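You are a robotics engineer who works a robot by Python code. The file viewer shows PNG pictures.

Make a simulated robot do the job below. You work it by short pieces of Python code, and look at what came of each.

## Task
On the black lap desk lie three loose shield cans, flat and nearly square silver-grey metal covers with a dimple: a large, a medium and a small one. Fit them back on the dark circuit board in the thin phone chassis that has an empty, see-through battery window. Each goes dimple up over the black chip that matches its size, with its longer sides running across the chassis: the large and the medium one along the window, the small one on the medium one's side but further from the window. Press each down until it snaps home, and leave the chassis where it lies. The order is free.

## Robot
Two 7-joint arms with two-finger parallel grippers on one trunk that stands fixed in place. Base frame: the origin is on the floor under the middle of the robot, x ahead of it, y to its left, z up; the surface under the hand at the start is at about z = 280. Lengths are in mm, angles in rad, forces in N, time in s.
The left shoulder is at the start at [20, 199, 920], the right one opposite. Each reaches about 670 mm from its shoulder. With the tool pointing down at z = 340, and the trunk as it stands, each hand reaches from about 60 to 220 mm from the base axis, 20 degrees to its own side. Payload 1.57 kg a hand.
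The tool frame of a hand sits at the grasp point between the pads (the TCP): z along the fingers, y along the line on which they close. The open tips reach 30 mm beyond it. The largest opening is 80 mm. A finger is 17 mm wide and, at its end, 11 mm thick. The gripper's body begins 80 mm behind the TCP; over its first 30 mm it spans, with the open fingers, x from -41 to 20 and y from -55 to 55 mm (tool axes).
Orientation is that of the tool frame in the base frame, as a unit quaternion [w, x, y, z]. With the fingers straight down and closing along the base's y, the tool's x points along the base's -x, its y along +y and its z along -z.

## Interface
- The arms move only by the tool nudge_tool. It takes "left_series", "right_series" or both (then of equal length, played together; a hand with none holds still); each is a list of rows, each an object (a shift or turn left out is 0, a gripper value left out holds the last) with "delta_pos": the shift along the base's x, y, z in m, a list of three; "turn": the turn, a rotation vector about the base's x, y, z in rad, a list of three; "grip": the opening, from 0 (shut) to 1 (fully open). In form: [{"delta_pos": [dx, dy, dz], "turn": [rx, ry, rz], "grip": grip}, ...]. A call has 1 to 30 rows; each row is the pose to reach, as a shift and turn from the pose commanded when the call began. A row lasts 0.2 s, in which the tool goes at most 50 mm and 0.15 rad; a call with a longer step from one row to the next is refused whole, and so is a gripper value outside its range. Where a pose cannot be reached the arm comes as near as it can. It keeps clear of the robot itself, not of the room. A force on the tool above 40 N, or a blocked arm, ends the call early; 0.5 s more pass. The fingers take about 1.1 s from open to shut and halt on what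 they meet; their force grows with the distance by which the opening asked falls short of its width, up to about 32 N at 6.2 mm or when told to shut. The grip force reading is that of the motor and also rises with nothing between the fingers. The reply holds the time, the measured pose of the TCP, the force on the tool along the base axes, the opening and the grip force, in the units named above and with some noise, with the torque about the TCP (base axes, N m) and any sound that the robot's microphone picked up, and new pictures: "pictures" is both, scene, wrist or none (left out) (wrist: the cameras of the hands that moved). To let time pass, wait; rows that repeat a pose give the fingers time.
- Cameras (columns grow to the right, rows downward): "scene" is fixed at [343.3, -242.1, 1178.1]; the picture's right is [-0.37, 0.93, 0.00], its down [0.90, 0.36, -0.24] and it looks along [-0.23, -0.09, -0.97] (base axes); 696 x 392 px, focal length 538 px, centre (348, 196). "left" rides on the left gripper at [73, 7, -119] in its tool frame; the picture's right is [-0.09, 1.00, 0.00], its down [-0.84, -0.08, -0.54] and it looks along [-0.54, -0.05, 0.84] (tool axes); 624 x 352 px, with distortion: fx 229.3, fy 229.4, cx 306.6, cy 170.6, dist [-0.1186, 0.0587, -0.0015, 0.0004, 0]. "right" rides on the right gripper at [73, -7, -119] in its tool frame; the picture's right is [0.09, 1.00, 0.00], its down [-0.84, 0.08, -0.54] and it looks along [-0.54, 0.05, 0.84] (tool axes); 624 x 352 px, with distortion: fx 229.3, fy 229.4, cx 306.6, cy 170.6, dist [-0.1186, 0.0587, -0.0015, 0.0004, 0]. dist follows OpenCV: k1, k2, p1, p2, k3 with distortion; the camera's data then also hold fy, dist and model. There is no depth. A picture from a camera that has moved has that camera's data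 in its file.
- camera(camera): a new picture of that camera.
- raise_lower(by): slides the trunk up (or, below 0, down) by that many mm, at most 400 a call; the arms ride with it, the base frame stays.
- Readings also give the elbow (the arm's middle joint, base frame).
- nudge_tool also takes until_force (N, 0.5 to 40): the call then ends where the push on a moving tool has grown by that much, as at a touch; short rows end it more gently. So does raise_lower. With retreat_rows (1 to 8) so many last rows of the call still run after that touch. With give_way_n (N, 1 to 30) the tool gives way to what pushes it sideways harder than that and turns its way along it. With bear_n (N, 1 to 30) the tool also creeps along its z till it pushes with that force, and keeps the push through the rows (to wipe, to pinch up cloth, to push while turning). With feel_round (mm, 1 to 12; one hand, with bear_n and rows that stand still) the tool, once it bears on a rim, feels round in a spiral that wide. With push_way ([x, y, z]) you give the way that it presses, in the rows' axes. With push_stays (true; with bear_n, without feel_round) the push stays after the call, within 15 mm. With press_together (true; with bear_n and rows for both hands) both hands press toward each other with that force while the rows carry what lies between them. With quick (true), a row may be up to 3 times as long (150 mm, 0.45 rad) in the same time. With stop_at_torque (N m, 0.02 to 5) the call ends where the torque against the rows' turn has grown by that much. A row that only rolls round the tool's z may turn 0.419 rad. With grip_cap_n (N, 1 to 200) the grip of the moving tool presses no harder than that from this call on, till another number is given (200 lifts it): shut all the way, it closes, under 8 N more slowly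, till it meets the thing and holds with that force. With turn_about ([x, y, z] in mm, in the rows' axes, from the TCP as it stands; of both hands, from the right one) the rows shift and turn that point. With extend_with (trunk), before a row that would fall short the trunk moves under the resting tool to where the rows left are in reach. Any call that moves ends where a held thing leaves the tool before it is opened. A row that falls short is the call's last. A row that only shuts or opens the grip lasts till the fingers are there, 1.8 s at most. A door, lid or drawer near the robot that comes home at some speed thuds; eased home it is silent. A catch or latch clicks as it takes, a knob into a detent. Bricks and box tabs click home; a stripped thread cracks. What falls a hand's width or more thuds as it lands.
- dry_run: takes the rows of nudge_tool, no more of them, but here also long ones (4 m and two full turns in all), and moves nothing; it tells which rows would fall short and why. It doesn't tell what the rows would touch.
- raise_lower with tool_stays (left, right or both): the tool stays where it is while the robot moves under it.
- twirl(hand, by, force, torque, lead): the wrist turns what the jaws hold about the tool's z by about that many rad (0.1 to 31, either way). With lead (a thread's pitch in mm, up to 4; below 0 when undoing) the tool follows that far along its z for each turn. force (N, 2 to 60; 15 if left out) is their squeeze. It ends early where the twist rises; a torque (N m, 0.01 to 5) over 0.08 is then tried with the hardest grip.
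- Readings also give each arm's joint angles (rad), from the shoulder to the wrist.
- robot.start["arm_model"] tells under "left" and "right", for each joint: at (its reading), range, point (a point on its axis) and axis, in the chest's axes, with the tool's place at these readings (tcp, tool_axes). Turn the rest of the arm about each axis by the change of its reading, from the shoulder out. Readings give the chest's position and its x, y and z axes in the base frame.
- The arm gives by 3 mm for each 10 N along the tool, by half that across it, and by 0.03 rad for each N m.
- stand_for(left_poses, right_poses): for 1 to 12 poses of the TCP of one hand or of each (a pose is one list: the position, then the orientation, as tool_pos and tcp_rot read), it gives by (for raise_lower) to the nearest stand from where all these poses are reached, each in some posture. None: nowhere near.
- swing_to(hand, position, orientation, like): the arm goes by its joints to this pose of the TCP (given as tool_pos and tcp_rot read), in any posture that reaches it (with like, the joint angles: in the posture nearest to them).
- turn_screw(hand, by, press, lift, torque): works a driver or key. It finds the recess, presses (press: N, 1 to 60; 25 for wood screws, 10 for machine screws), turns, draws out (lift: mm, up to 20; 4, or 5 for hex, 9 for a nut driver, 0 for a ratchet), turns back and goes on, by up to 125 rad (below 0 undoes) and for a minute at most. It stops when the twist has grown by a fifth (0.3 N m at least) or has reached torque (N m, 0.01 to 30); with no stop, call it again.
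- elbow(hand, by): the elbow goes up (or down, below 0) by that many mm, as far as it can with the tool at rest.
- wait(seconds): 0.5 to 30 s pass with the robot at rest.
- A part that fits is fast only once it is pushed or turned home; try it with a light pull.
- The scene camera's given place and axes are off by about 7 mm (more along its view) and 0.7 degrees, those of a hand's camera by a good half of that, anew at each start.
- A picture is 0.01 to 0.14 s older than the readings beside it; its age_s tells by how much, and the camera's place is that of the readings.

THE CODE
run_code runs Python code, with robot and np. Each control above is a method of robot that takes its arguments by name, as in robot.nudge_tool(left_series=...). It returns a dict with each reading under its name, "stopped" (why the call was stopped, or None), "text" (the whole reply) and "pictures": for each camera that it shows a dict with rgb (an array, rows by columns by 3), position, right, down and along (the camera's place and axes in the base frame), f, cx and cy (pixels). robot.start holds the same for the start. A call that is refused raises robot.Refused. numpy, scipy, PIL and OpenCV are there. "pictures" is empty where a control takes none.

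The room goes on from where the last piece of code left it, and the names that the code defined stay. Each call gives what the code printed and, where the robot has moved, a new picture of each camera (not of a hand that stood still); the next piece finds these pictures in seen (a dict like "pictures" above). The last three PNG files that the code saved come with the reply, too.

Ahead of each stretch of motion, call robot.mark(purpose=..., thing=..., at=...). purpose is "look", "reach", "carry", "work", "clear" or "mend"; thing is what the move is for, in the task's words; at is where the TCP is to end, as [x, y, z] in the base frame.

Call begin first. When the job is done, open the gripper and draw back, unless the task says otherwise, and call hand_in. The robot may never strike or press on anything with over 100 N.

Request:
begin()

```text
The code runs in /workdir/runs/start0.
t: 0.0
left_tool_pos: [242.6, -6.3, 559.8]
left_tcp_rot: [0.0, 0.0, 1.0, -0.001]
left_ft_force: [0.5, -0.6, -0.2]
left_torque: [-0.01, 0.0, 0.01]
left_opening: 80.2
left_grasp_force: 0.1
left_joint angles: [0.318, -0.08, -0.85, 1.742, 0.204, -2.005, 0.925]
left_elbow: [108.0, 160.3, 700.1]
right_tool_pos: [115.3, -484.9, 510.9]
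right_tcp_rot: [0.0, -0.001, 1.0, 0.0]
right_ft_force: [-1.3, -1.0, 0.6]
right_torque: [-0.01, -0.01, 0.01]
right_opening: 80.1
right_grasp_force: 0.0
right_joint angles: [-0.562, 0.63, 0.712, 1.574, 0.815, -1.497, -0.555]
right_elbow: [-61.2, -354.7, 754.5]
trunk travel left (down, up): [-295.0, 945.0]
chest position: [1.0, -0.3, 920.5]
chest axes: [[1.0, 0.0, 0.0], [0.0, 1.0, 0.0], [0.0, 0.0, 1.0]]
at 0 s; pictures: scene, right, left
```

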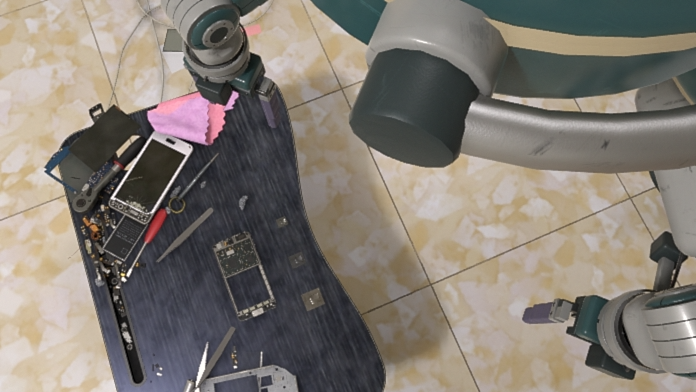

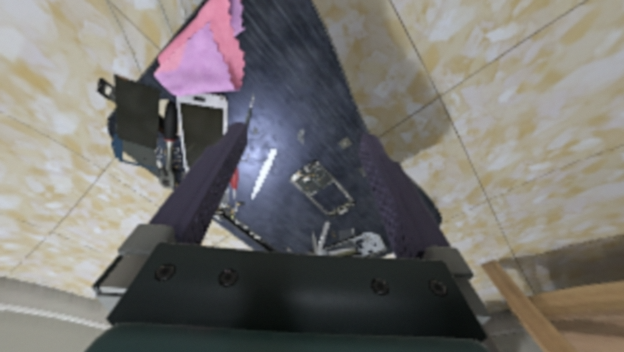

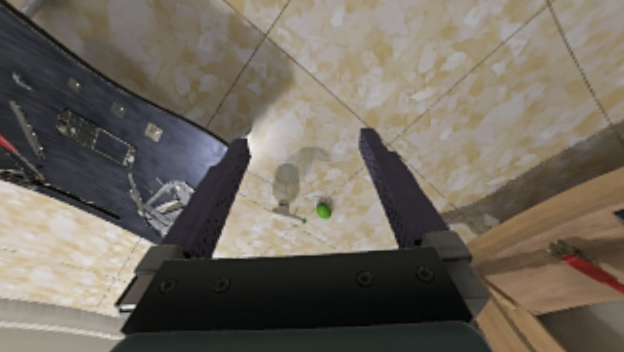

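```python
from PIL import Image
import cv2
print(robot.start.keys())
P=robot.start['pictures']
for k,v in P.items():
    print(k,{a:b for a,b in v.items() if a!='rgb'})
def crop(pic,box,s,name):
    im=Image.fromarray(pic['rgb'] if isinstance(pic,dict) else pic).crop(box)
    im=im.resize((im.width*s,im.height*s),Image.BICUBIC); im.save(name)
crop(P['scene'],(190,190,350,350),6,'a.png')
crop(P['right'],(260,110,400,250),6,'b.png')
crop(P['left'],(30,60,190,200),6,'c.png')
print(robot.start['arm_model'])
```

```text
dict_keys(['stopped', 'text', 't', 'left_tool_pos', 'left_tcp_rot', 'left_ft_force', 'left_torque', 'left_opening', 'left_grasp_force', 'left_joint angles', 'left_elbow', 'right_tool_pos', 'right_tcp_rot', 'right_ft_force', 'right_torque', 'right_opening', 'right_grasp_force', 'right_joint angles', 'right_elbow', 'trunk travel left (down, up)', 'chest position', 'chest axes', 'pictures', 'arm_model'])
scene {'position': array([ 343.3, -242.1, 1178.1]), 'right': array([-0.3717,  0.9284,  0.    ]), 'down': array([ 0.9005,  0.3605, -0.2432]), 'along': array([-0.2257, -0.0904, -0.97  ]), 'f': 538.5, 'cx': 348.0, 'cy': 196.0, 'age_s': 0.065}
right {'position': array([  42.3, -491.1,  629.9]), 'right': array([-9.250e-02,  9.958e-01, -4.000e-04]), 'down': array([0.8368, 0.078 , 0.542 ]), 'along': array([ 0.5397,  0.0498, -0.8404]), 'f': 229.3, 'cx': 306.6, 'cy': 170.6, 'fy': 229.4, 'dist': array([-0.1186,  0.0587, -0.0015,  0.0004,  0.    ]), 'model': 'radial', 'age_s': 0.02}
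left {'position': array([167.3,   1.2, 680.3]), 'right': array([ 9.260e-02,  9.958e-01, -6.000e-04]), 'down': array([ 0.8372, -0.0775,  0.5414]), 'along': array([ 0.539 , -0.0507, -0.8408]), 'f': 229.3, 'cx': 306.6, 'cy': 170.6, 'fy': 229.4, 'dist': array([-0.1186,  0.0587, -0.0015,  0.0004,  0.    ]), 'model': 'radial', 'age_s': 0.048}
{'left': {'at': [0.31713, -0.08098, -0.85085, 1.74166, 0.20403, -2.00503, 0.92537], 'range': [[-1.15192, 2.96706], [-0.40143, 2.56563], [-2.56563, 2.56563], [0.03491, 2.51327], [-2.86234, 2.86234], [-2.00713, 2.00713], [-3.00197, 3.00197]], 'point': [[20.0, 137.8, 0.0], [20.0, 198.9, 0.0], [42.3, 193.1, -68.0], [110.3, 160.0, -219.6], [159.6, 103.3, -213.2], [241.5, -5.5, -150.0], [241.5, -5.5, -205.0]], 'axis': [[0.0, -1.0, 0.0], [0.9501, 0.0, 0.3118], [-0.3108, 0.0809, 0.947], [-0.731, -0.6572, -0.1838], [-0.5458, 0.7247, -0.4206], [-0.7988, -0.6016, 0.0001], [0.0001, 0.0, 1.0]], 'slides': [False, False, False, False, False, False, False], 'tcp': [241.5, -5.5, -360.0], 'tool_axes': [[-1.0, 0.0, 0.0001], [0.0, 1.0, 0.0], [-0.0001, 0.0, -1.0]]}, 'right': {'at': [-0.56147, 0.63076, 0.71297, 1.57446, 0.81507, -1.49697, -0.55554], 'range': [[-1.15192, 2.96706], [-0.40143, 2.56563], [-2.56563, 2.56563], [0.03491, 2.51327], [-2.86234, 2.86234], [-2.00713, 2.00713], [-3.00197, 3.00197]], 'point': [[20.0, -137.8, 0.0], [20.0, -198.9, 0.0], [-10.9, -241.3, -49.1], [-60.7, -353.9, -165.5], [-12.0, -406.5, -188.6], [115.2, -485.5, -199.7], [115.2, -485.5, -254.7]], 'axis': [[0.0, -1.0, 0.0], [-0.8465, 0.0, 0.5324], [-0.4299, -0.5898, -0.6836], [-0.3161, -0.6109, 0.7259], [0.8473, -0.526, -0.0737], [-0.5274, -0.8496, 0.0], [0.0001, -0.0001, -1.0]], 'slides': [False, False, False, False, False, False, False], 'tcp': [115.2, -485.5, -409.7], 'tool_axes':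 [[-1.0, 0.0, -0.0001], [0.0, 1.0, -0.0001], [0.0001, -0.0001, -1.0]]}}
at 0 s; pictures: a.png, b.png, c.png
```

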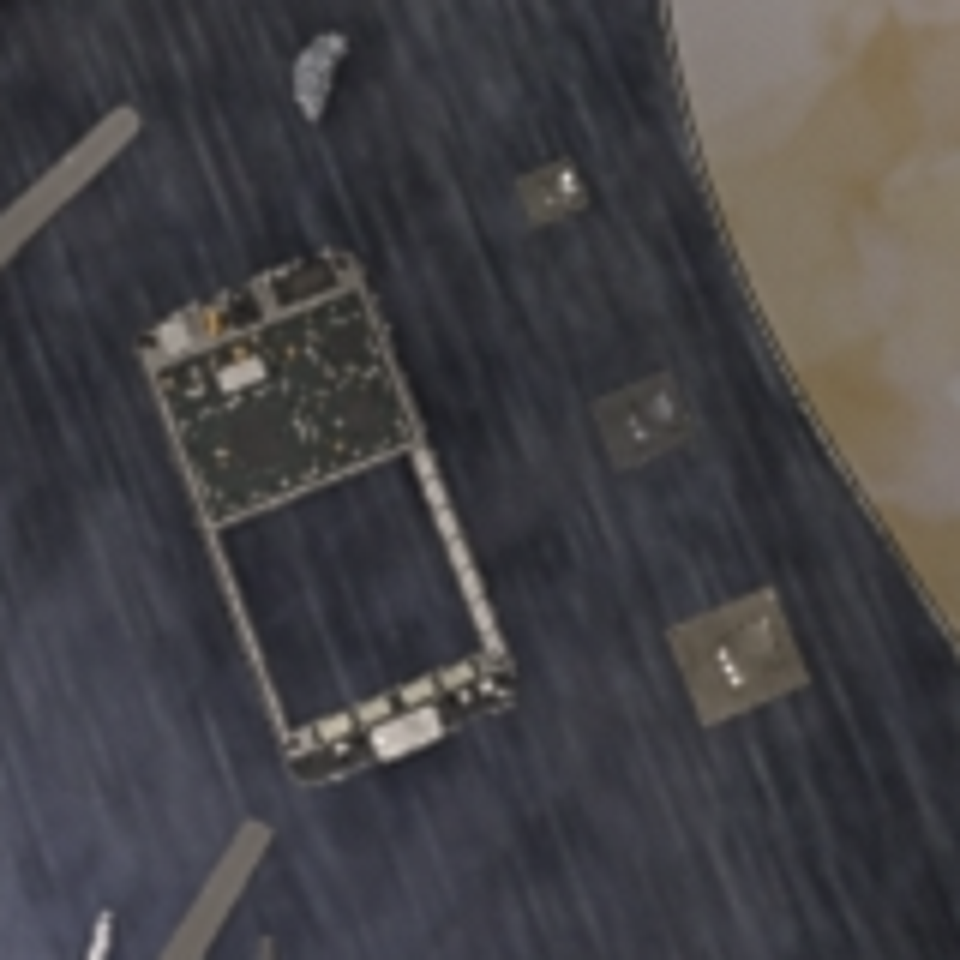

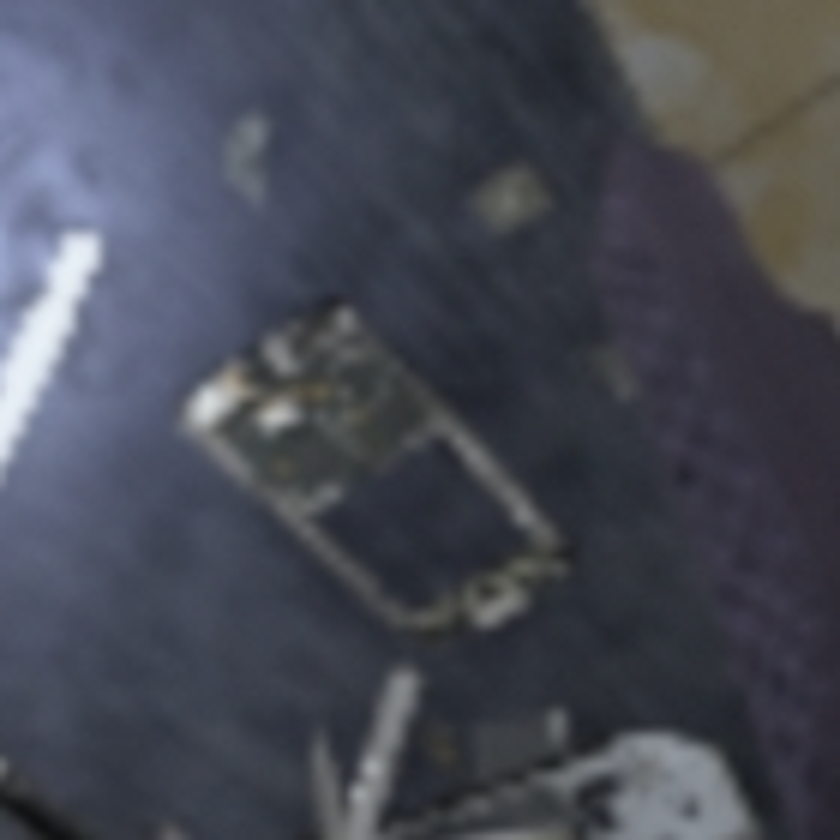

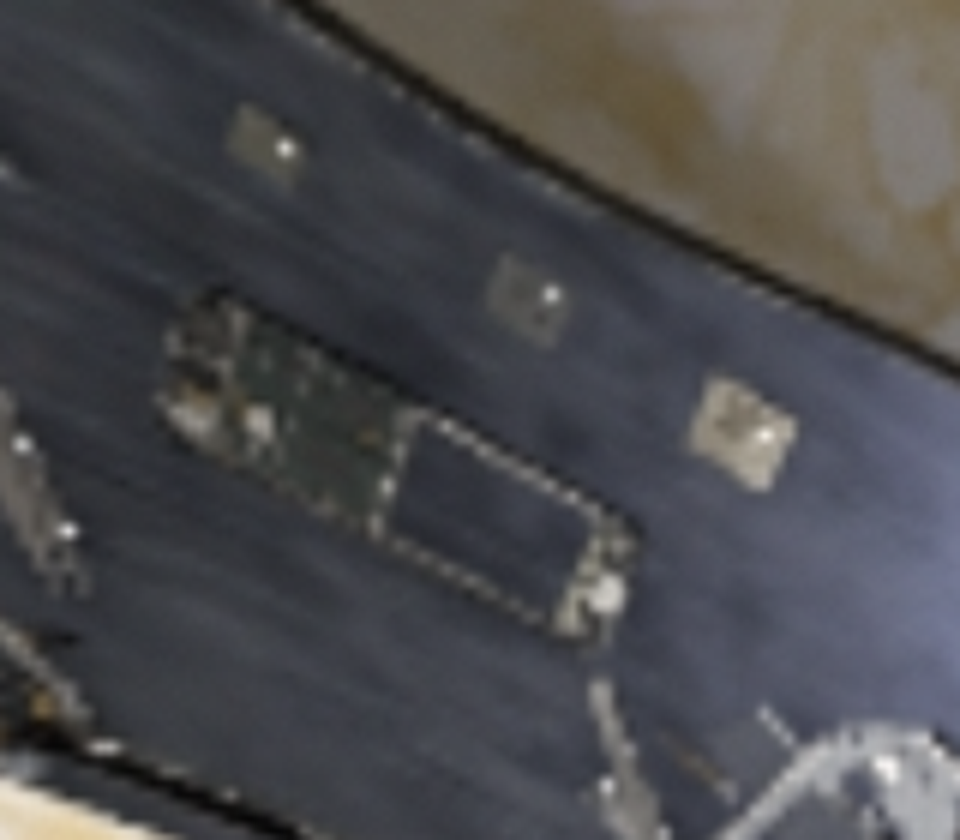

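```python
from scipy.spatial.transform import Rotation as Rot
np.set_printoptions(precision=3,suppress=True)
def ray(p,uv):
    uv=np.array(uv,float).reshape(-1,1,2)
    K=np.array([[p['f'],0,p['cx']],[0,p.get('fy',p['f']),p['cy']],[0,0,1]])
    d=np.array(p.get('dist',np.zeros(5)),float)
    n=cv2.undistortPointsIter(uv,K,d,None,None,(3,100,1e-9)).reshape(-1,2)
    r=n[:,:1]*p['right']+n[:,1:]*p['down']+p['along']
    return r/np.linalg.norm(r,axis=1,keepdims=True)
def onz(p,uv,z):
    r=ray(p,uv); t=(z-p['position'][2])/r[:,2]
    return p['position']+r*t[:,None]
def proj(p,X):
    X=np.array(X,float).reshape(-1,3)-p['position']
    c=np.stack([X@p['right'],X@p['down'],X@p['along']],1)
    K=np.array([[p['f'],0,p['cx']],[0,p.get('fy',p['f']),p['cy']],[0,0,1]])
    d=np.array(p.get('dist',np.zeros(5)),float)
    x=c[:,0]/c[:,2];y=c[:,1]/c[:,2];r2=x*x+y*y
    k=1+d[0]*r2+d[1]*r2*r2+d[4]*r2**3
    xd=x*k+2*d[2]*x*y+d[3]*(r2+2*x*x); yd=y*k+d[2]*(r2+2*y*y)+2*d[3]*x*y
    return np.stack([K[0,0]*xd+K[0,2],K[1,1]*yd+K[1,2]],1)
def tri(obs):
    A=np.zeros((3,3));b=np.zeros(3)
    for p,uv in obs:
        r=ray(p,uv)[0];M=np.eye(3)-np.outer(r,r);A+=M;b+=M@p['position']
    X=np.linalg.solve(A,b)
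    return X,[proj(p,X)[0]-uv for p,uv in obs]
def avg(cam,n=12):
    ps=[robot.camera(camera=cam)['pictures'][cam] for _ in range(n)]
    p=dict(ps[-1]); p['f32']=np.mean([q['rgb'].astype(np.float32) for q in ps],0); p['rgb']=p['f32'].round().astype(np.uint8)
    for k in ['position','right','down','along']: p[k]=np.mean([q[k] for q in ps],0)
    return p
r=robot.camera(camera='right'); print(r.keys(), r['text'])
S0=avg('scene');R0=avg('right');L0=avg('left')
def c2(b,s,xy): return (b[0]+(xy[0]+.5)/s-.5,b[1]+(xy[1]+.5)/s-.5)
for nm,a,c,b in [('small',(555,194),(266,145),(510,200)),('med',(644,421),(530,300),None),('large',(739,657),(743,432),None),('winTL',(217,527),(377,532),(305,517)),('winTR',(420,447),(412,412),(440,420))]:
    o=[(S0,c2((190,190),6,a)),(L0,c2((30,60),6,c))]
    if b:o.append((R0,c2((260,110),6,b)))
    print(nm,tri(o),[onz(p,uv,281)[0] for p,uv in o])
def ortho(p,c,half,z,s=8,ang=0,name=None,gain=1,gamma=1):
    # image up = +x(rotated by ang), image left=+y
    n=int(2*half*s); g=(np.arange(n)-(n-1)/2)/s
    U,V=np.meshgrid(g,g)
    ex=np.array([np.cos(ang),np.sin(ang)]);ey=np.array([-np.sin(ang),np.cos(ang)])
    XY=np.array(c[:2])-V[...,None]*ex-U[...,None]*ey
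    uv=proj(p,np.concatenate([XY,np.full((n,n,1),z)],2).reshape(-1,3)).reshape(n,n,2).astype(np.float32)
    src=p.get('f32',p['rgb'].astype(np.float32))
    im=cv2.remap(src,uv[...,0],uv[...,1],cv2.INTER_CUBIC)
    out=(255*np.clip(im*gain/255,0,1)**gamma).astype(np.uint8)
    if name: Image.fromarray(out).save(name)
    return out
ortho(S0,(300,-400),110,282,4,name='a.png',gain=1.6);
crop(S0,(0,80,420,392),3,'b.png')
```

```text
dict_keys(['stopped', 'text', 'taken', 'pictures']) taken
small (array([ 211.111, -412.998,  275.471]), [array([ 1.866, -3.183]), array([3.176, 1.763]), array([-1.761,  1.645])]) [array([ 218.233, -412.704,  281.   ]), array([ 207.461, -410.616,  281.   ]), array([ 205.148, -411.773,  281.   ])]
med (array([ 263.048, -367.084,  271.467]), [array([ 0.006, -2.621]), array([2.115, 1.922])]) [array([ 268.001, -364.067,  281.   ]), array([ 256.93 , -360.605,  281.   ])]
large (array([ 313.479, -317.556,  270.902]), [array([-0.288, -2.694]), array([1.843, 1.65 ])]) [array([ 317.718, -314.608,  281.   ]), array([ 306.125, -311.965,  281.   ])]
winTL (array([ 332.755, -461.19 ,  275.796]), [array([ 2.549, -2.832]), array([2.539, 0.758]), array([-2.28 ,  1.697])]) [array([ 338.694, -461.891,  281.   ]), array([ 328.466, -459.487,  281.   ]), array([ 323.825, -457.604,  281.   ])]
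winTR (array([ 291.277, -420.732,  275.08 ]), [array([ 1.129, -3.515]), array([3.153, 0.344]), array([-1.547,  2.313])]) [array([ 297.745, -418.926,  281.   ]), array([ 288.193, -420.432,  281.   ]), array([ 281.628, -419.825,  281.   ])]
at 0 s; pictures: a.png, b.png
```

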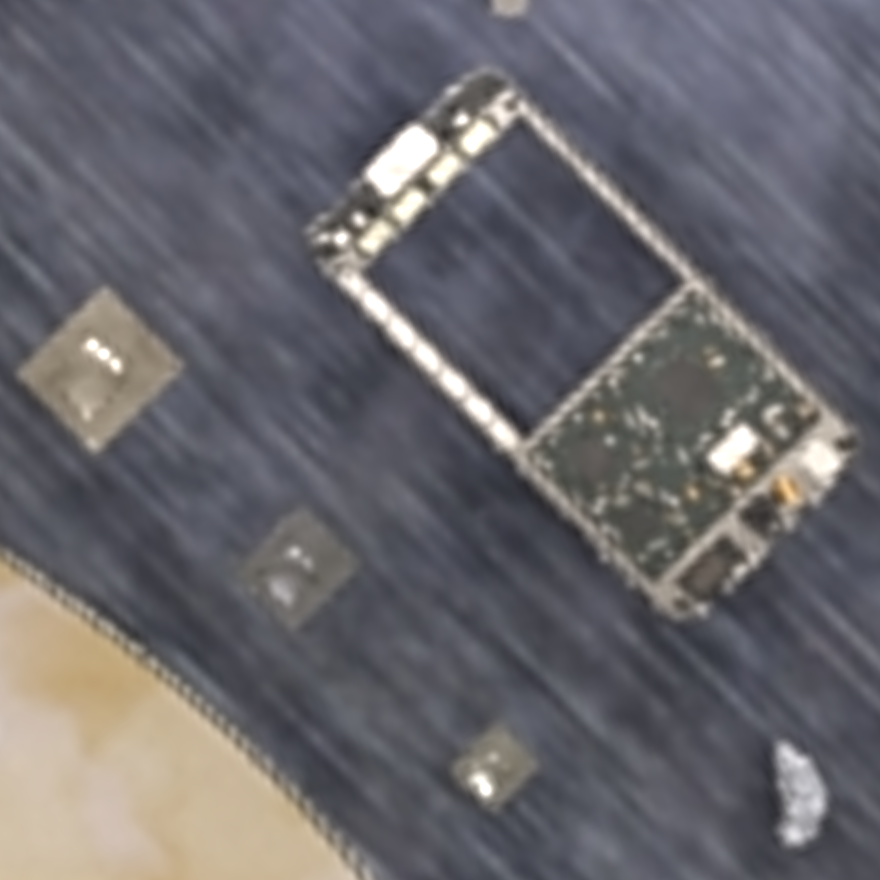

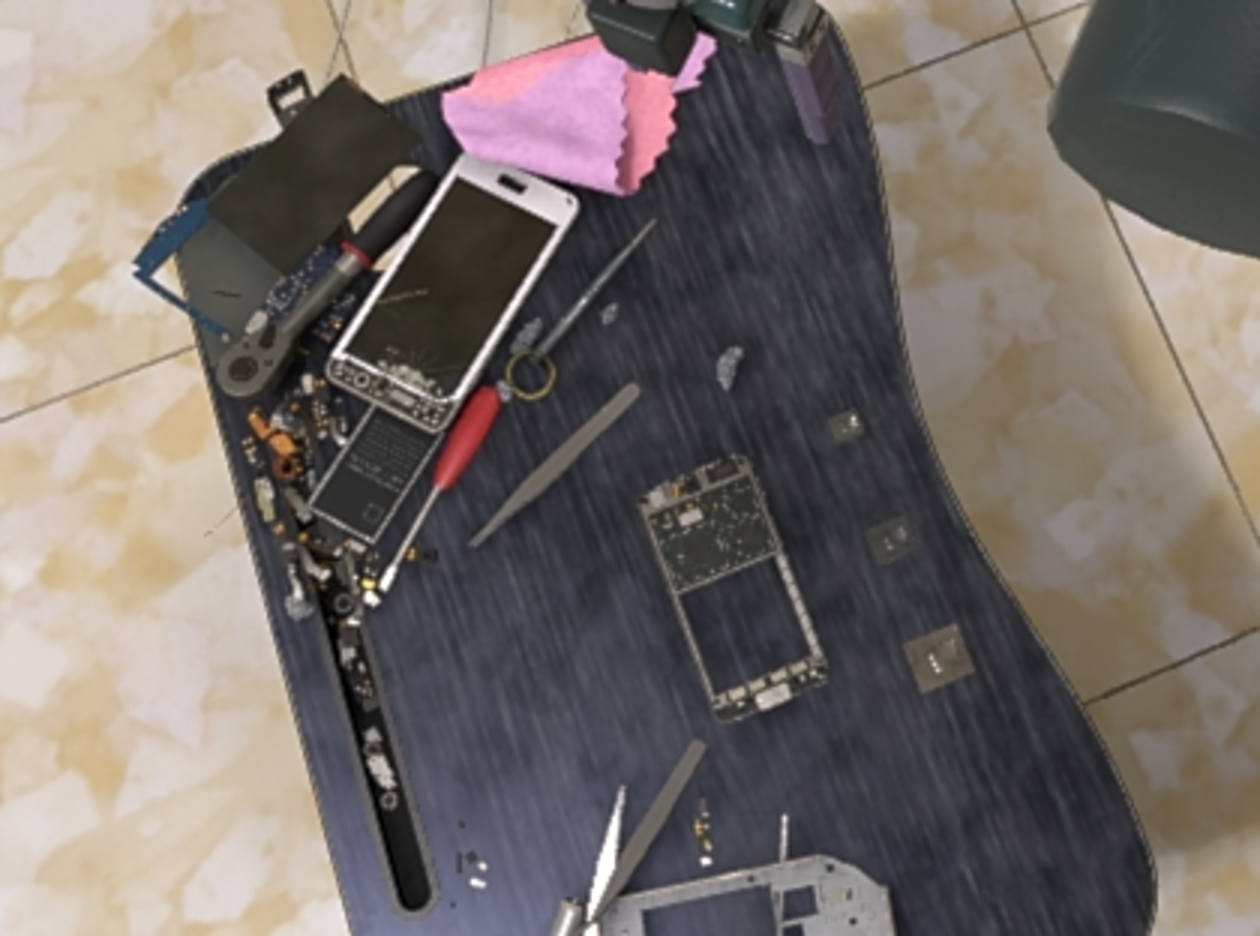

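```python
def Rq(q): return Rot.from_quat([q[1],q[2],q[3],q[0]])
def qR(R): q=R.as_quat(); return [float(q[3]),float(q[0]),float(q[1]),float(q[2])]
Rd=Rq([0,0,1,0])
def Ry(deg): return Rot.from_euler('z',deg,degrees=True)*Rd
pts=[(211,-412),(262,-363),(312,-314),(307,-461),(290,-437),(273,-450)]
for yaw in (-47,43):
    poses=[[x,y,z]+qR(Ry(yaw)) for x,y in pts for z in (308,370)]
    print(yaw,robot.stand_for(right_poses=poses))
crop(R0,(0,0,624,352),2,'a.png')
crop(L0,(0,0,624,352),2,'b.png')
ortho(S0,(300,-455),45,284,10,ang=np.radians(43),name='c.png',gain=2);
```

```text
-47 {'stopped': None, 'text': 'by: -200.0', 'by': -200.0, 'pictures': {}}
43 {'stopped': None, 'text': 'by: -200.0', 'by': -200.0, 'pictures': {}}
at 0 s; pictures: scene, a.png, b.png, c.png
```

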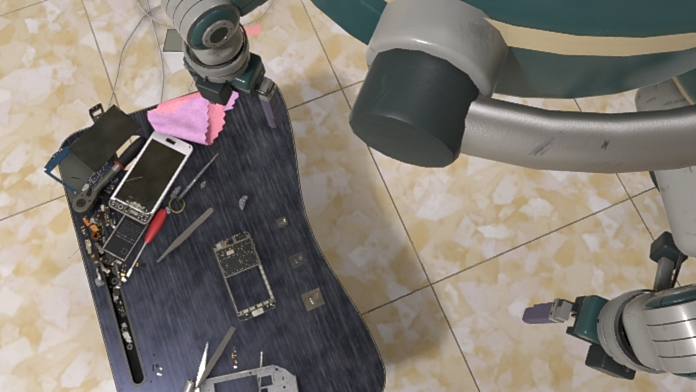

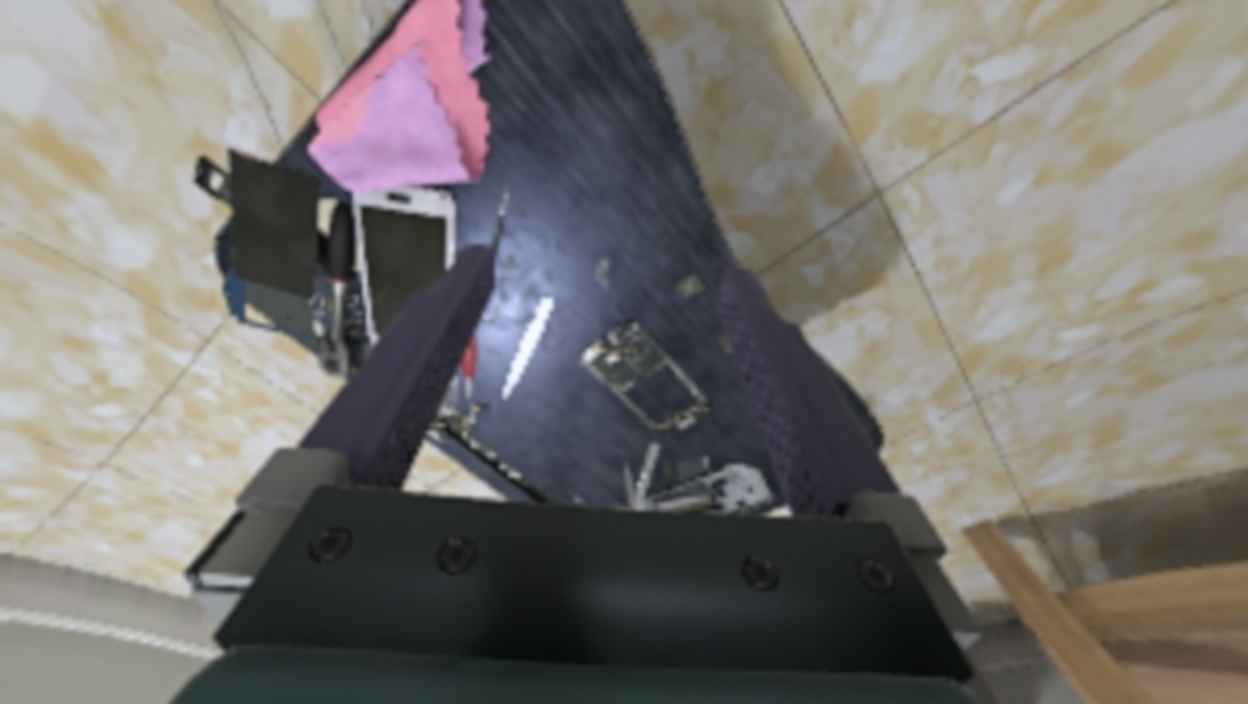

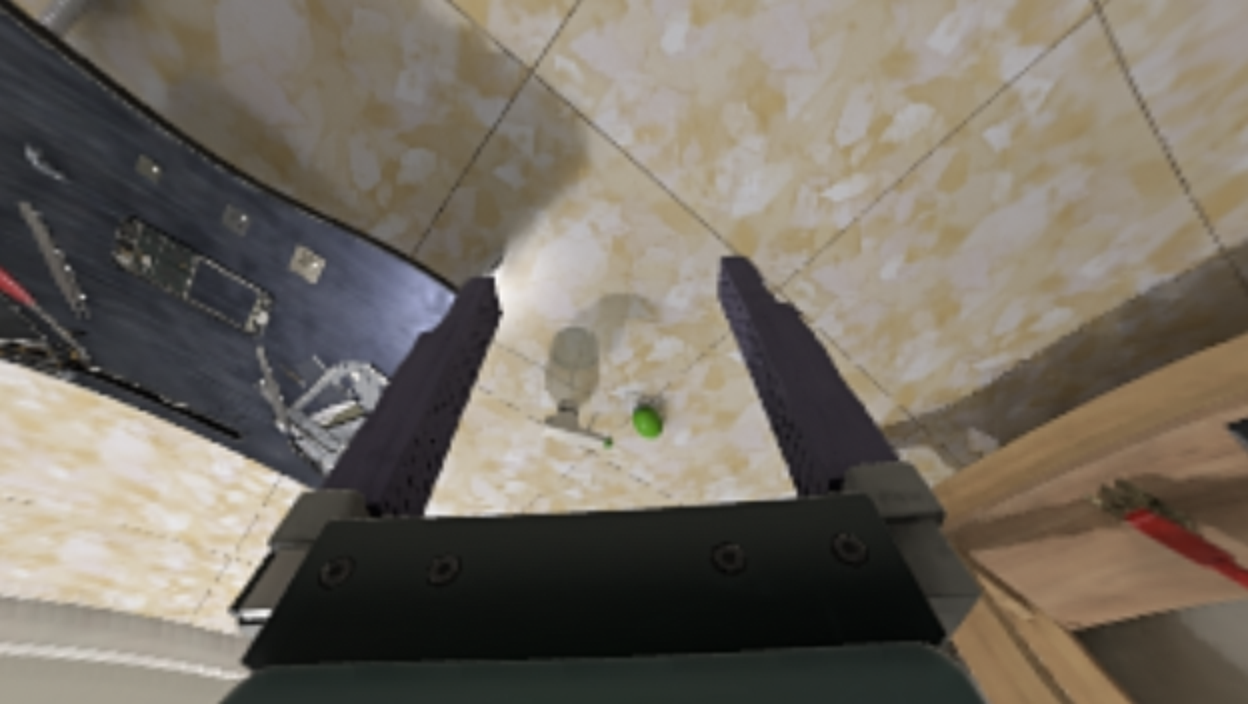

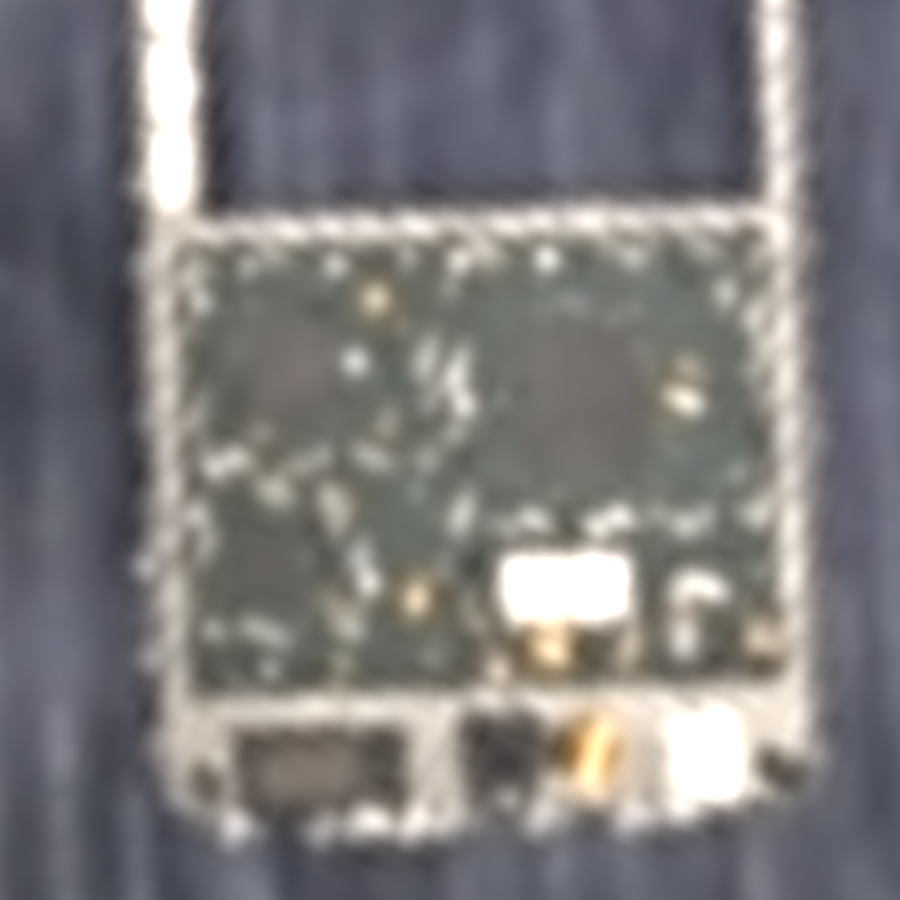

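```python
VIEWS=[]
def show(r):
    print({k:r[k] for k in r if k.startswith('right_') or k in('t','stopped','chest position') or 'sound' in k})
    ex=[l for l in r['text'].split('\n') if not l.startswith(('left_','right_','t:','chest','trunk'))]
    if ex: print(ex)
def toolpose_from_cam(p): return p
def snap(tag,n=16):
    p=avg('right',n); p['tag']=tag; p['tcp']=np.array(last['right_tool_pos']); p['q']=last['right_tcp_rot']; p['open']=last['right_opening']; p['cmd']=(cmd_p.copy(),cmd_R)
    VIEWS.append(p); return p
last=robot.start
cmd_p=np.array(last['right_tool_pos'],float); cmd_R=Rq(last['right_tcp_rot']); cmd_g=1.0
snap('start')
def go(way,R=None,g=None,speed=130,gspan=(0,1),hold=0,minrows=2,**kw):
    # smooth path through way points (mm); eased timing
    global cmd_p,cmd_R,cmd_g,last
    way=np.array(way,float).reshape(-1,3)
    pts=np.vstack([cmd_p,way])
    for _ in range(3):
        if len(pts)<3: break
        q=[pts[0]]
        for i in range(len(pts)-1):
            a,b=pts[i],pts[i+1]
            if i>0:q.append(.75*a+.25*b)
            if i<len(pts)-2:q.append(.25*a+.75*b)
        q.append(pts[-1]);pts=np.array(q)
    s=np.r_[0,np.cumsum(np.linalg.norm(np.diff(pts,axis=0),axis=1))]
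    R=cmd_R if R is None else R
    rv=(R*cmd_R.inv()).as_rotvec()
    n=int(max(minrows,np.ceil(s[-1]/(speed*.2)),np.ceil(np.linalg.norm(rv)/.10)))
    n=min(n,30-hold)
    rows=[]
    for i in range(1,n+1):
        t=i/n; e=0.4*t+0.6*(3*t*t-2*t**3)
        p=np.array([np.interp(e*s[-1],s,pts[:,k]) for k in range(3)]) if s[-1]>0 else pts[-1]
        row={'delta_pos':((p-cmd_p)/1000).tolist(),'turn':(rv*e).tolist()}
        if g is not None and t>=gspan[0]: row['grip']=float(g)
        rows.append(row)
    rows+=[dict(rows[-1]) for _ in range(hold)]
    r=robot.nudge_tool(right_series=rows,**kw); last=r
    if r['stopped']: cmd_p=np.array(r['right_tool_pos'],float); cmd_R=R
    else: cmd_p=way[-1].copy(); cmd_R=R
    if g is not None: cmd_g=g
    show(r); return r
robot.mark(purpose='reach',thing='small shield can',at=[208,-412,312])
last=robot.raise_lower(by=-245,tool_stays='right'); show(last); print(last['left_tool_pos'])
cmd_p=np.array(last['right_tool_pos'],float); cmd_R=Rq(last['right_tcp_rot'])
if not last['stopped']:
    snap('low')
    go([195,-425,385],Ry(0))
    p=snap('in1')
    ortho(p,(270,-410),110,282,4,name='a.png',gain=1.6);
```

```text
{'stopped': None, 't': 4.2, 'right_tool_pos': [115.4, -484.9, 511.4], 'right_tcp_rot': [0.0, -0.001, 1.0, 0.0], 'right_ft_force': [0.5, 0.5, 0.5], 'right_torque': [0.01, 0.01, -0.01], 'right_opening': 80.1, 'right_grasp_force': 0.0, 'right_joint angles': [-1.11, 1.009, 1.562, 1.93, 1.468, -2.014, -0.225], 'right_elbow': [-76.1, -413.2, 629.1], 'chest position': [-0.8, 0.6, 676.8]}
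[241.9, -5.6, 316.2]
{'stopped': None, 't': 6.0, 'right_tool_pos': [193.8, -425.0, 384.9], 'right_tcp_rot': [0.0, -0.001, 1.0, -0.001], 'right_ft_force': [-0.2, -0.3, -0.9], 'right_torque': [-0.01, 0.01, 0.01], 'right_opening': 80.1, 'right_grasp_force': 0.1, 'right_joint angles': [-0.817, 1.147, 0.73, 1.977, 1.255, -1.566, 0.11], 'right_elbow': [-29.1, -424.2, 604.5], 'chest position': [-0.8, 0.6, 676.6]}
["right joints allow a turn about the tool's z of: [3.142, -3.142]"]
at 6 s; pictures: scene, right, left, a.png
```

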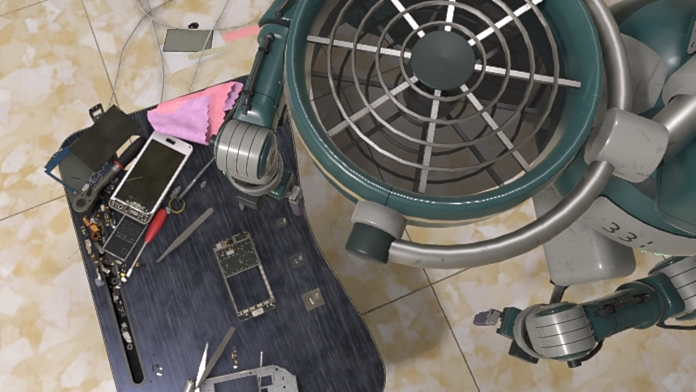

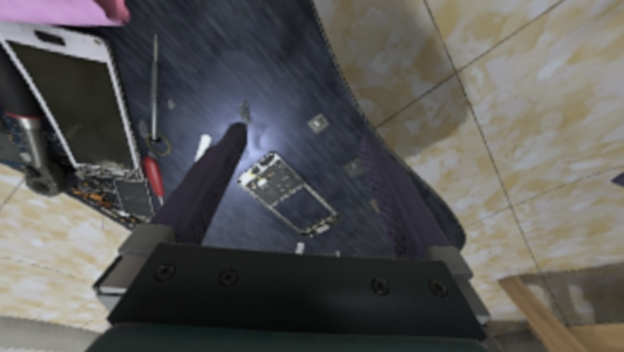

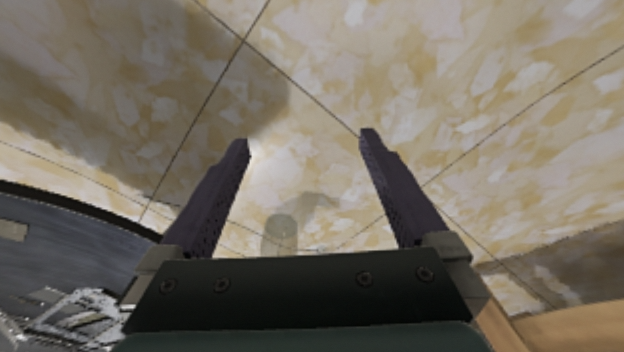

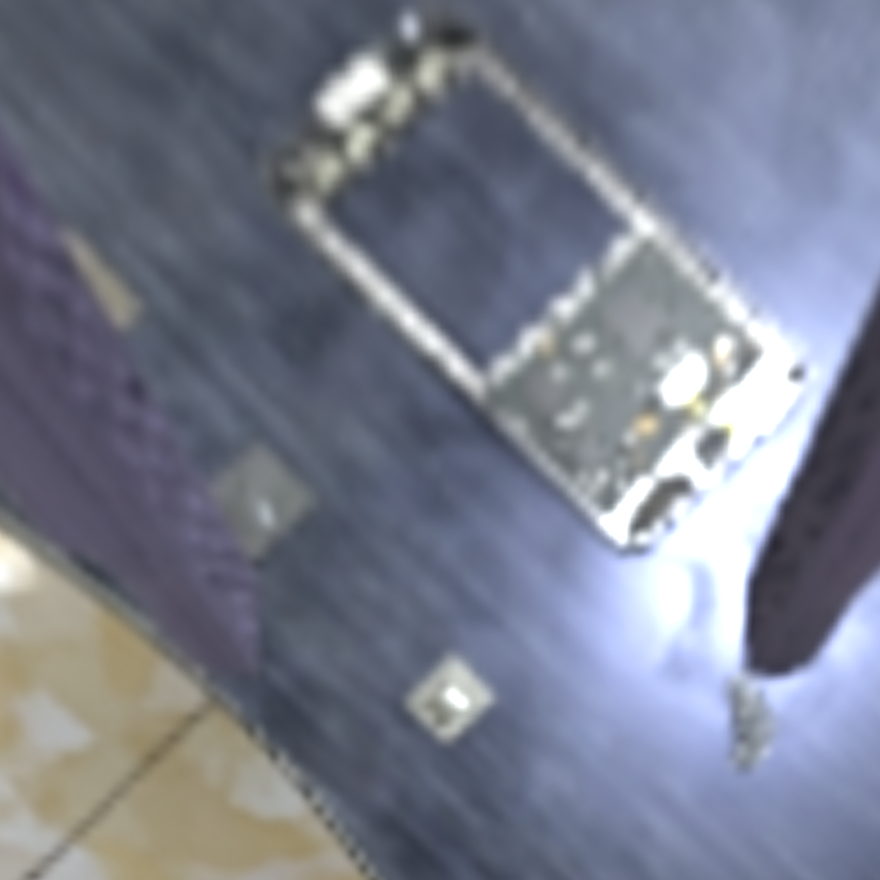

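```python
go([207,-412,335],Ry(44),g=32/80,speed=60)
p=snap('in2')
crop(p,(200,60,420,260),5,'b.png')
ortho(p,(250,-420),90,282,5,name='a.png',gain=1.3);
crop(avg('left'),(0,190,80,270),10,'c.png')
```

```text
{'stopped': None, 't': 8.2, 'right_tool_pos': [206.5, -412.3, 332.6], 'right_tcp_rot': [-0.001, -0.374, 0.927, 0.0], 'right_ft_force': [0.2, -0.2, -0.3], 'right_torque': [-0.02, 0.01, -0.01], 'right_opening': 32.2, 'right_grasp_force': 0.1, 'right_joint angles': [-0.81, 1.328, 0.401, 1.881, 1.267, -1.23, -0.546], 'right_elbow': [1.2, -433.8, 623.0], 'chest position': [-0.9, 0.7, 676.5]}
["right joints allow a turn about the tool's z of: [4.014, -2.443]"]
at 8 s; pictures: scene, right, b.png, a.png, c.png
```

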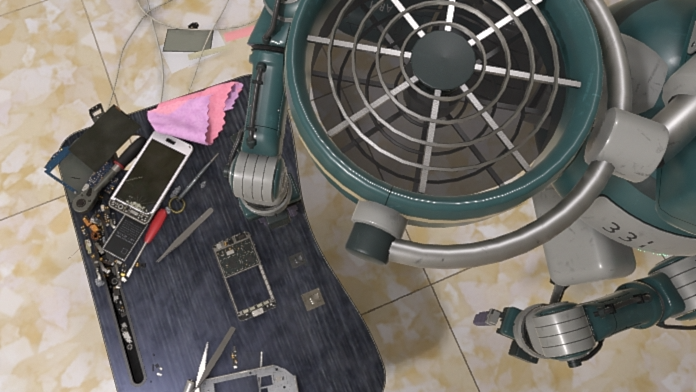

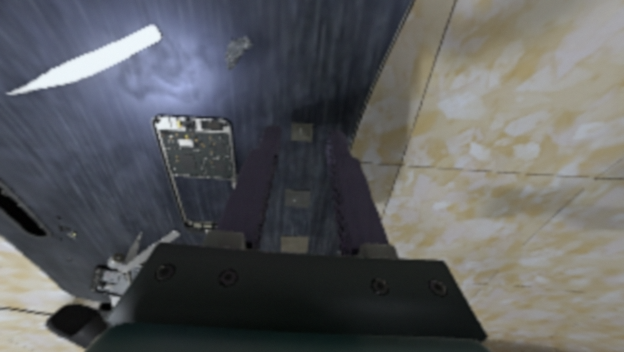

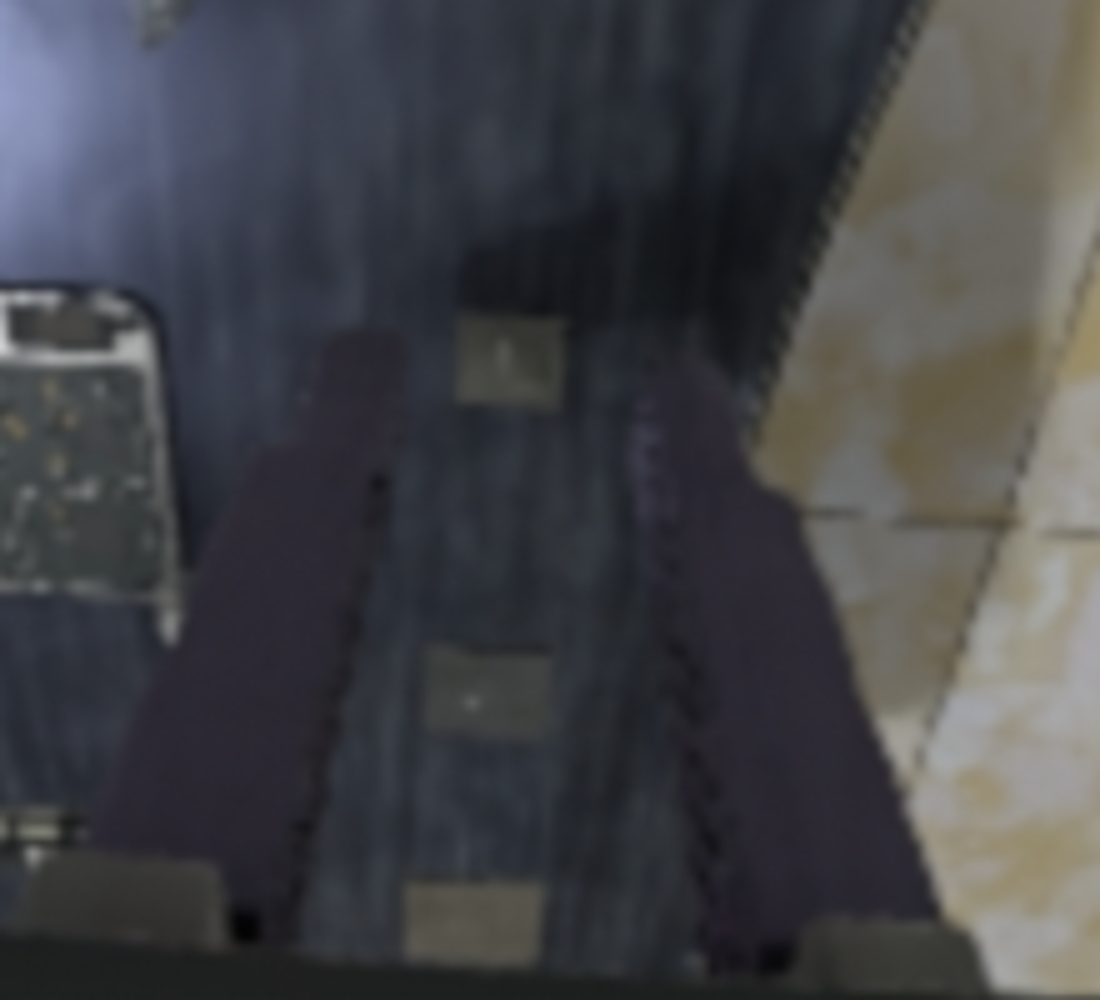

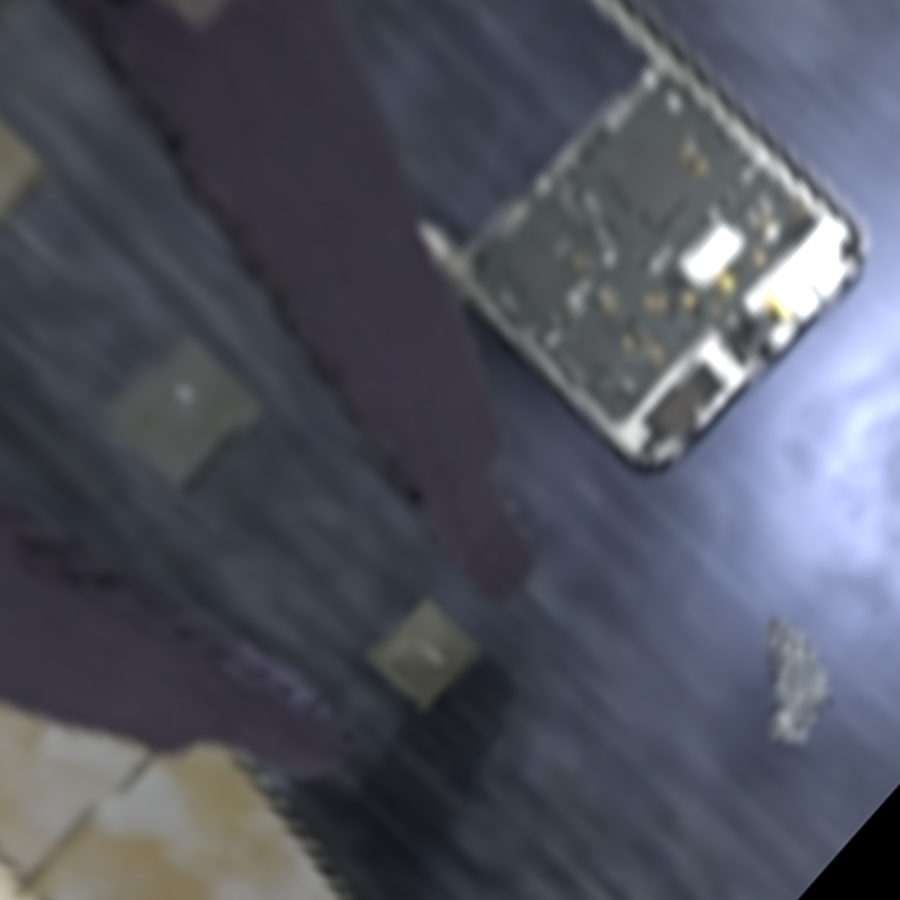

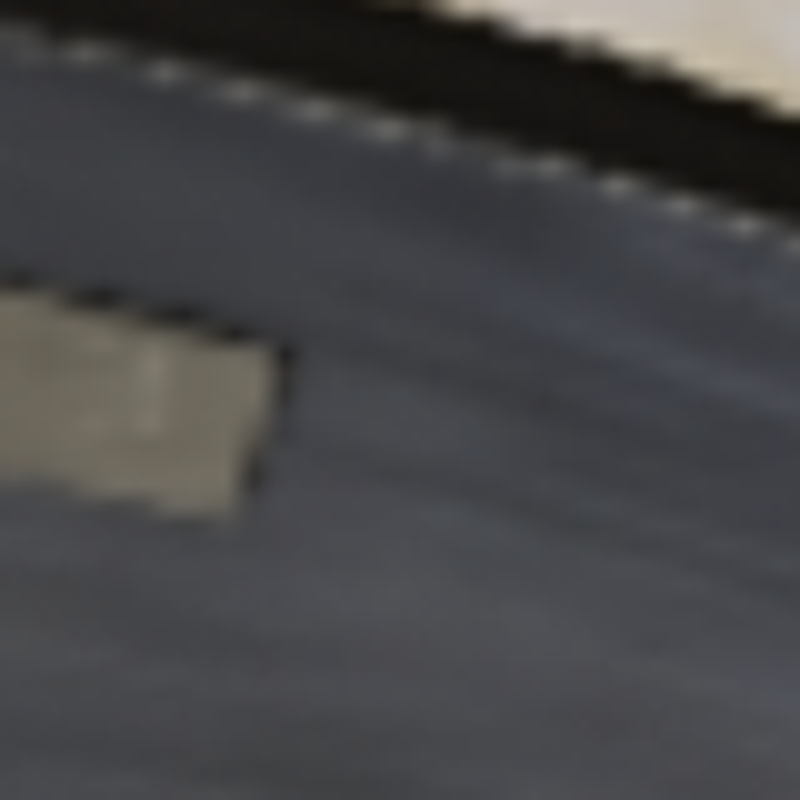

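```python
from scipy.optimize import least_squares
from scipy.ndimage import gaussian_filter, map_coordinates
def camM(p):
    M=np.stack([p['right'],p['down'],p['along']],1);U,_,Vt=np.linalg.svd(M);return U@Vt
ts=[];Ms=[]
for v in VIEWS:
    Rt=Rq(v['q']).as_matrix()
    ts.append(Rt.T@(v['position']-v['tcp']));Ms.append(Rt.T@camM(v))
    print(v['tag'],v['position'],ts[-1],Rot.from_matrix(Ms[-1]).as_rotvec())
t_nom=np.mean(ts,0);M_nom=Rot.from_matrix(np.array(Ms)).mean().as_matrix()
for i in range(4):
    q=robot.camera(camera='right')['pictures']['right'];print(q['position'],q['right'].tolist(),q['along'].tolist())
def toolpose(p):
    Rt=camM(p)@M_nom.T; return p['position']-Rt@t_nom,Rt
def fix(p,c):
    # c: 3 shift (tool axes), 3 rotation (tool axes, mrad)
    tp,Rt=toolpose(p);q=dict(p)
    M=Rt@Rot.from_rotvec(np.array(c[3:6])/1000).as_matrix()@M_nom
    q['position']=tp+Rt@(t_nom+c[:3]);q['right'],q['down'],q['along']=M.T;q['tp']=tp;q['Rt']=Rt
    return q
def toolcam(p,c):
    q=dict(p);M=Rot.from_rotvec(np.array(c[3:6])/1000).as_matrix()@M_nom
    q['position']=t_nom+c[:3];q['right'],q['down'],q['along']=M.T;return q
def enh(p,box,s,name,gain=2,gamma=.8):
    a=p['f32'][box[1]:box[3],box[0]:box[2]]
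    a=cv2.resize(a,None,fx=s,fy=s,interpolation=cv2.INTER_CUBIC)
    o=(255*np.clip(a*gain/255,0,1)**gamma).astype(np.uint8)
    if name:Image.fromarray(o).save(name)
    return o
def drawf(v,c,box,s,name,gain=2.2):
    o=enh(v,box,s,None,gain).copy();tc=toolcam(v,np.array(c,float));w=v['open']/2
    for sg in(-1,1):
        for seg in [[(8.5,w,30),(8.5,w+11,30)],[(8.5,w,30),(-8.5,w,30)],[(8.5,w,30),(8.5,w,-60)],[(-8.5,w,30),(-8.5,w,-60)],[(8.5,w+11,30),(8.5,w+11,0)]]:
            X=np.linspace(seg[0],seg[1],12)*[1,sg,1]
            uv=(proj(tc,X)-box[:2]+.5)*s-.5
            for a in uv: cv2.circle(o,tuple(np.round(a).astype(int).tolist()),1,(255,255,0),-1)
    Image.fromarray(o).save(name)
drawf(VIEWS[3],np.zeros(6),(200,100,410,270),6,'a.png')
drawf(VIEWS[2],np.zeros(6),(110,100,490,310),4,'b.png')
```

```text
start [  42.3 -491.1  629.9] [  73.012   -6.054 -119.   ] [-0.463 -0.423  1.436]
low [  42.2 -492.8  629.5] [  73.216   -7.754 -118.1  ] [-0.463 -0.424  1.437]
in1 [ 120.8 -431.7  505. ] [  73.013   -6.794 -120.087] [-0.463 -0.422  1.437]
in2 [ 159.2 -467.4  452.3] [  72.516   -6.76  -119.571] [-0.463 -0.42   1.435]
[ 159.2 -467.4  452.3] [-0.7576, 0.6526, 0.0024] [0.3503, 0.4097, -0.8423]
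[ 159.2 -467.4  452.3] [-0.7576, 0.6526, 0.0024] [0.3503, 0.4097, -0.8423]
[ 159.2 -467.4  452.3] [-0.7576, 0.6526, 0.0024] [0.3503, 0.4097, -0.8423]
[ 159.2 -467.4  452.3] [-0.7576, 0.6526, 0.0024] [0.3503, 0.4097, -0.8423]
at 8 s; pictures: a.png, b.png
```

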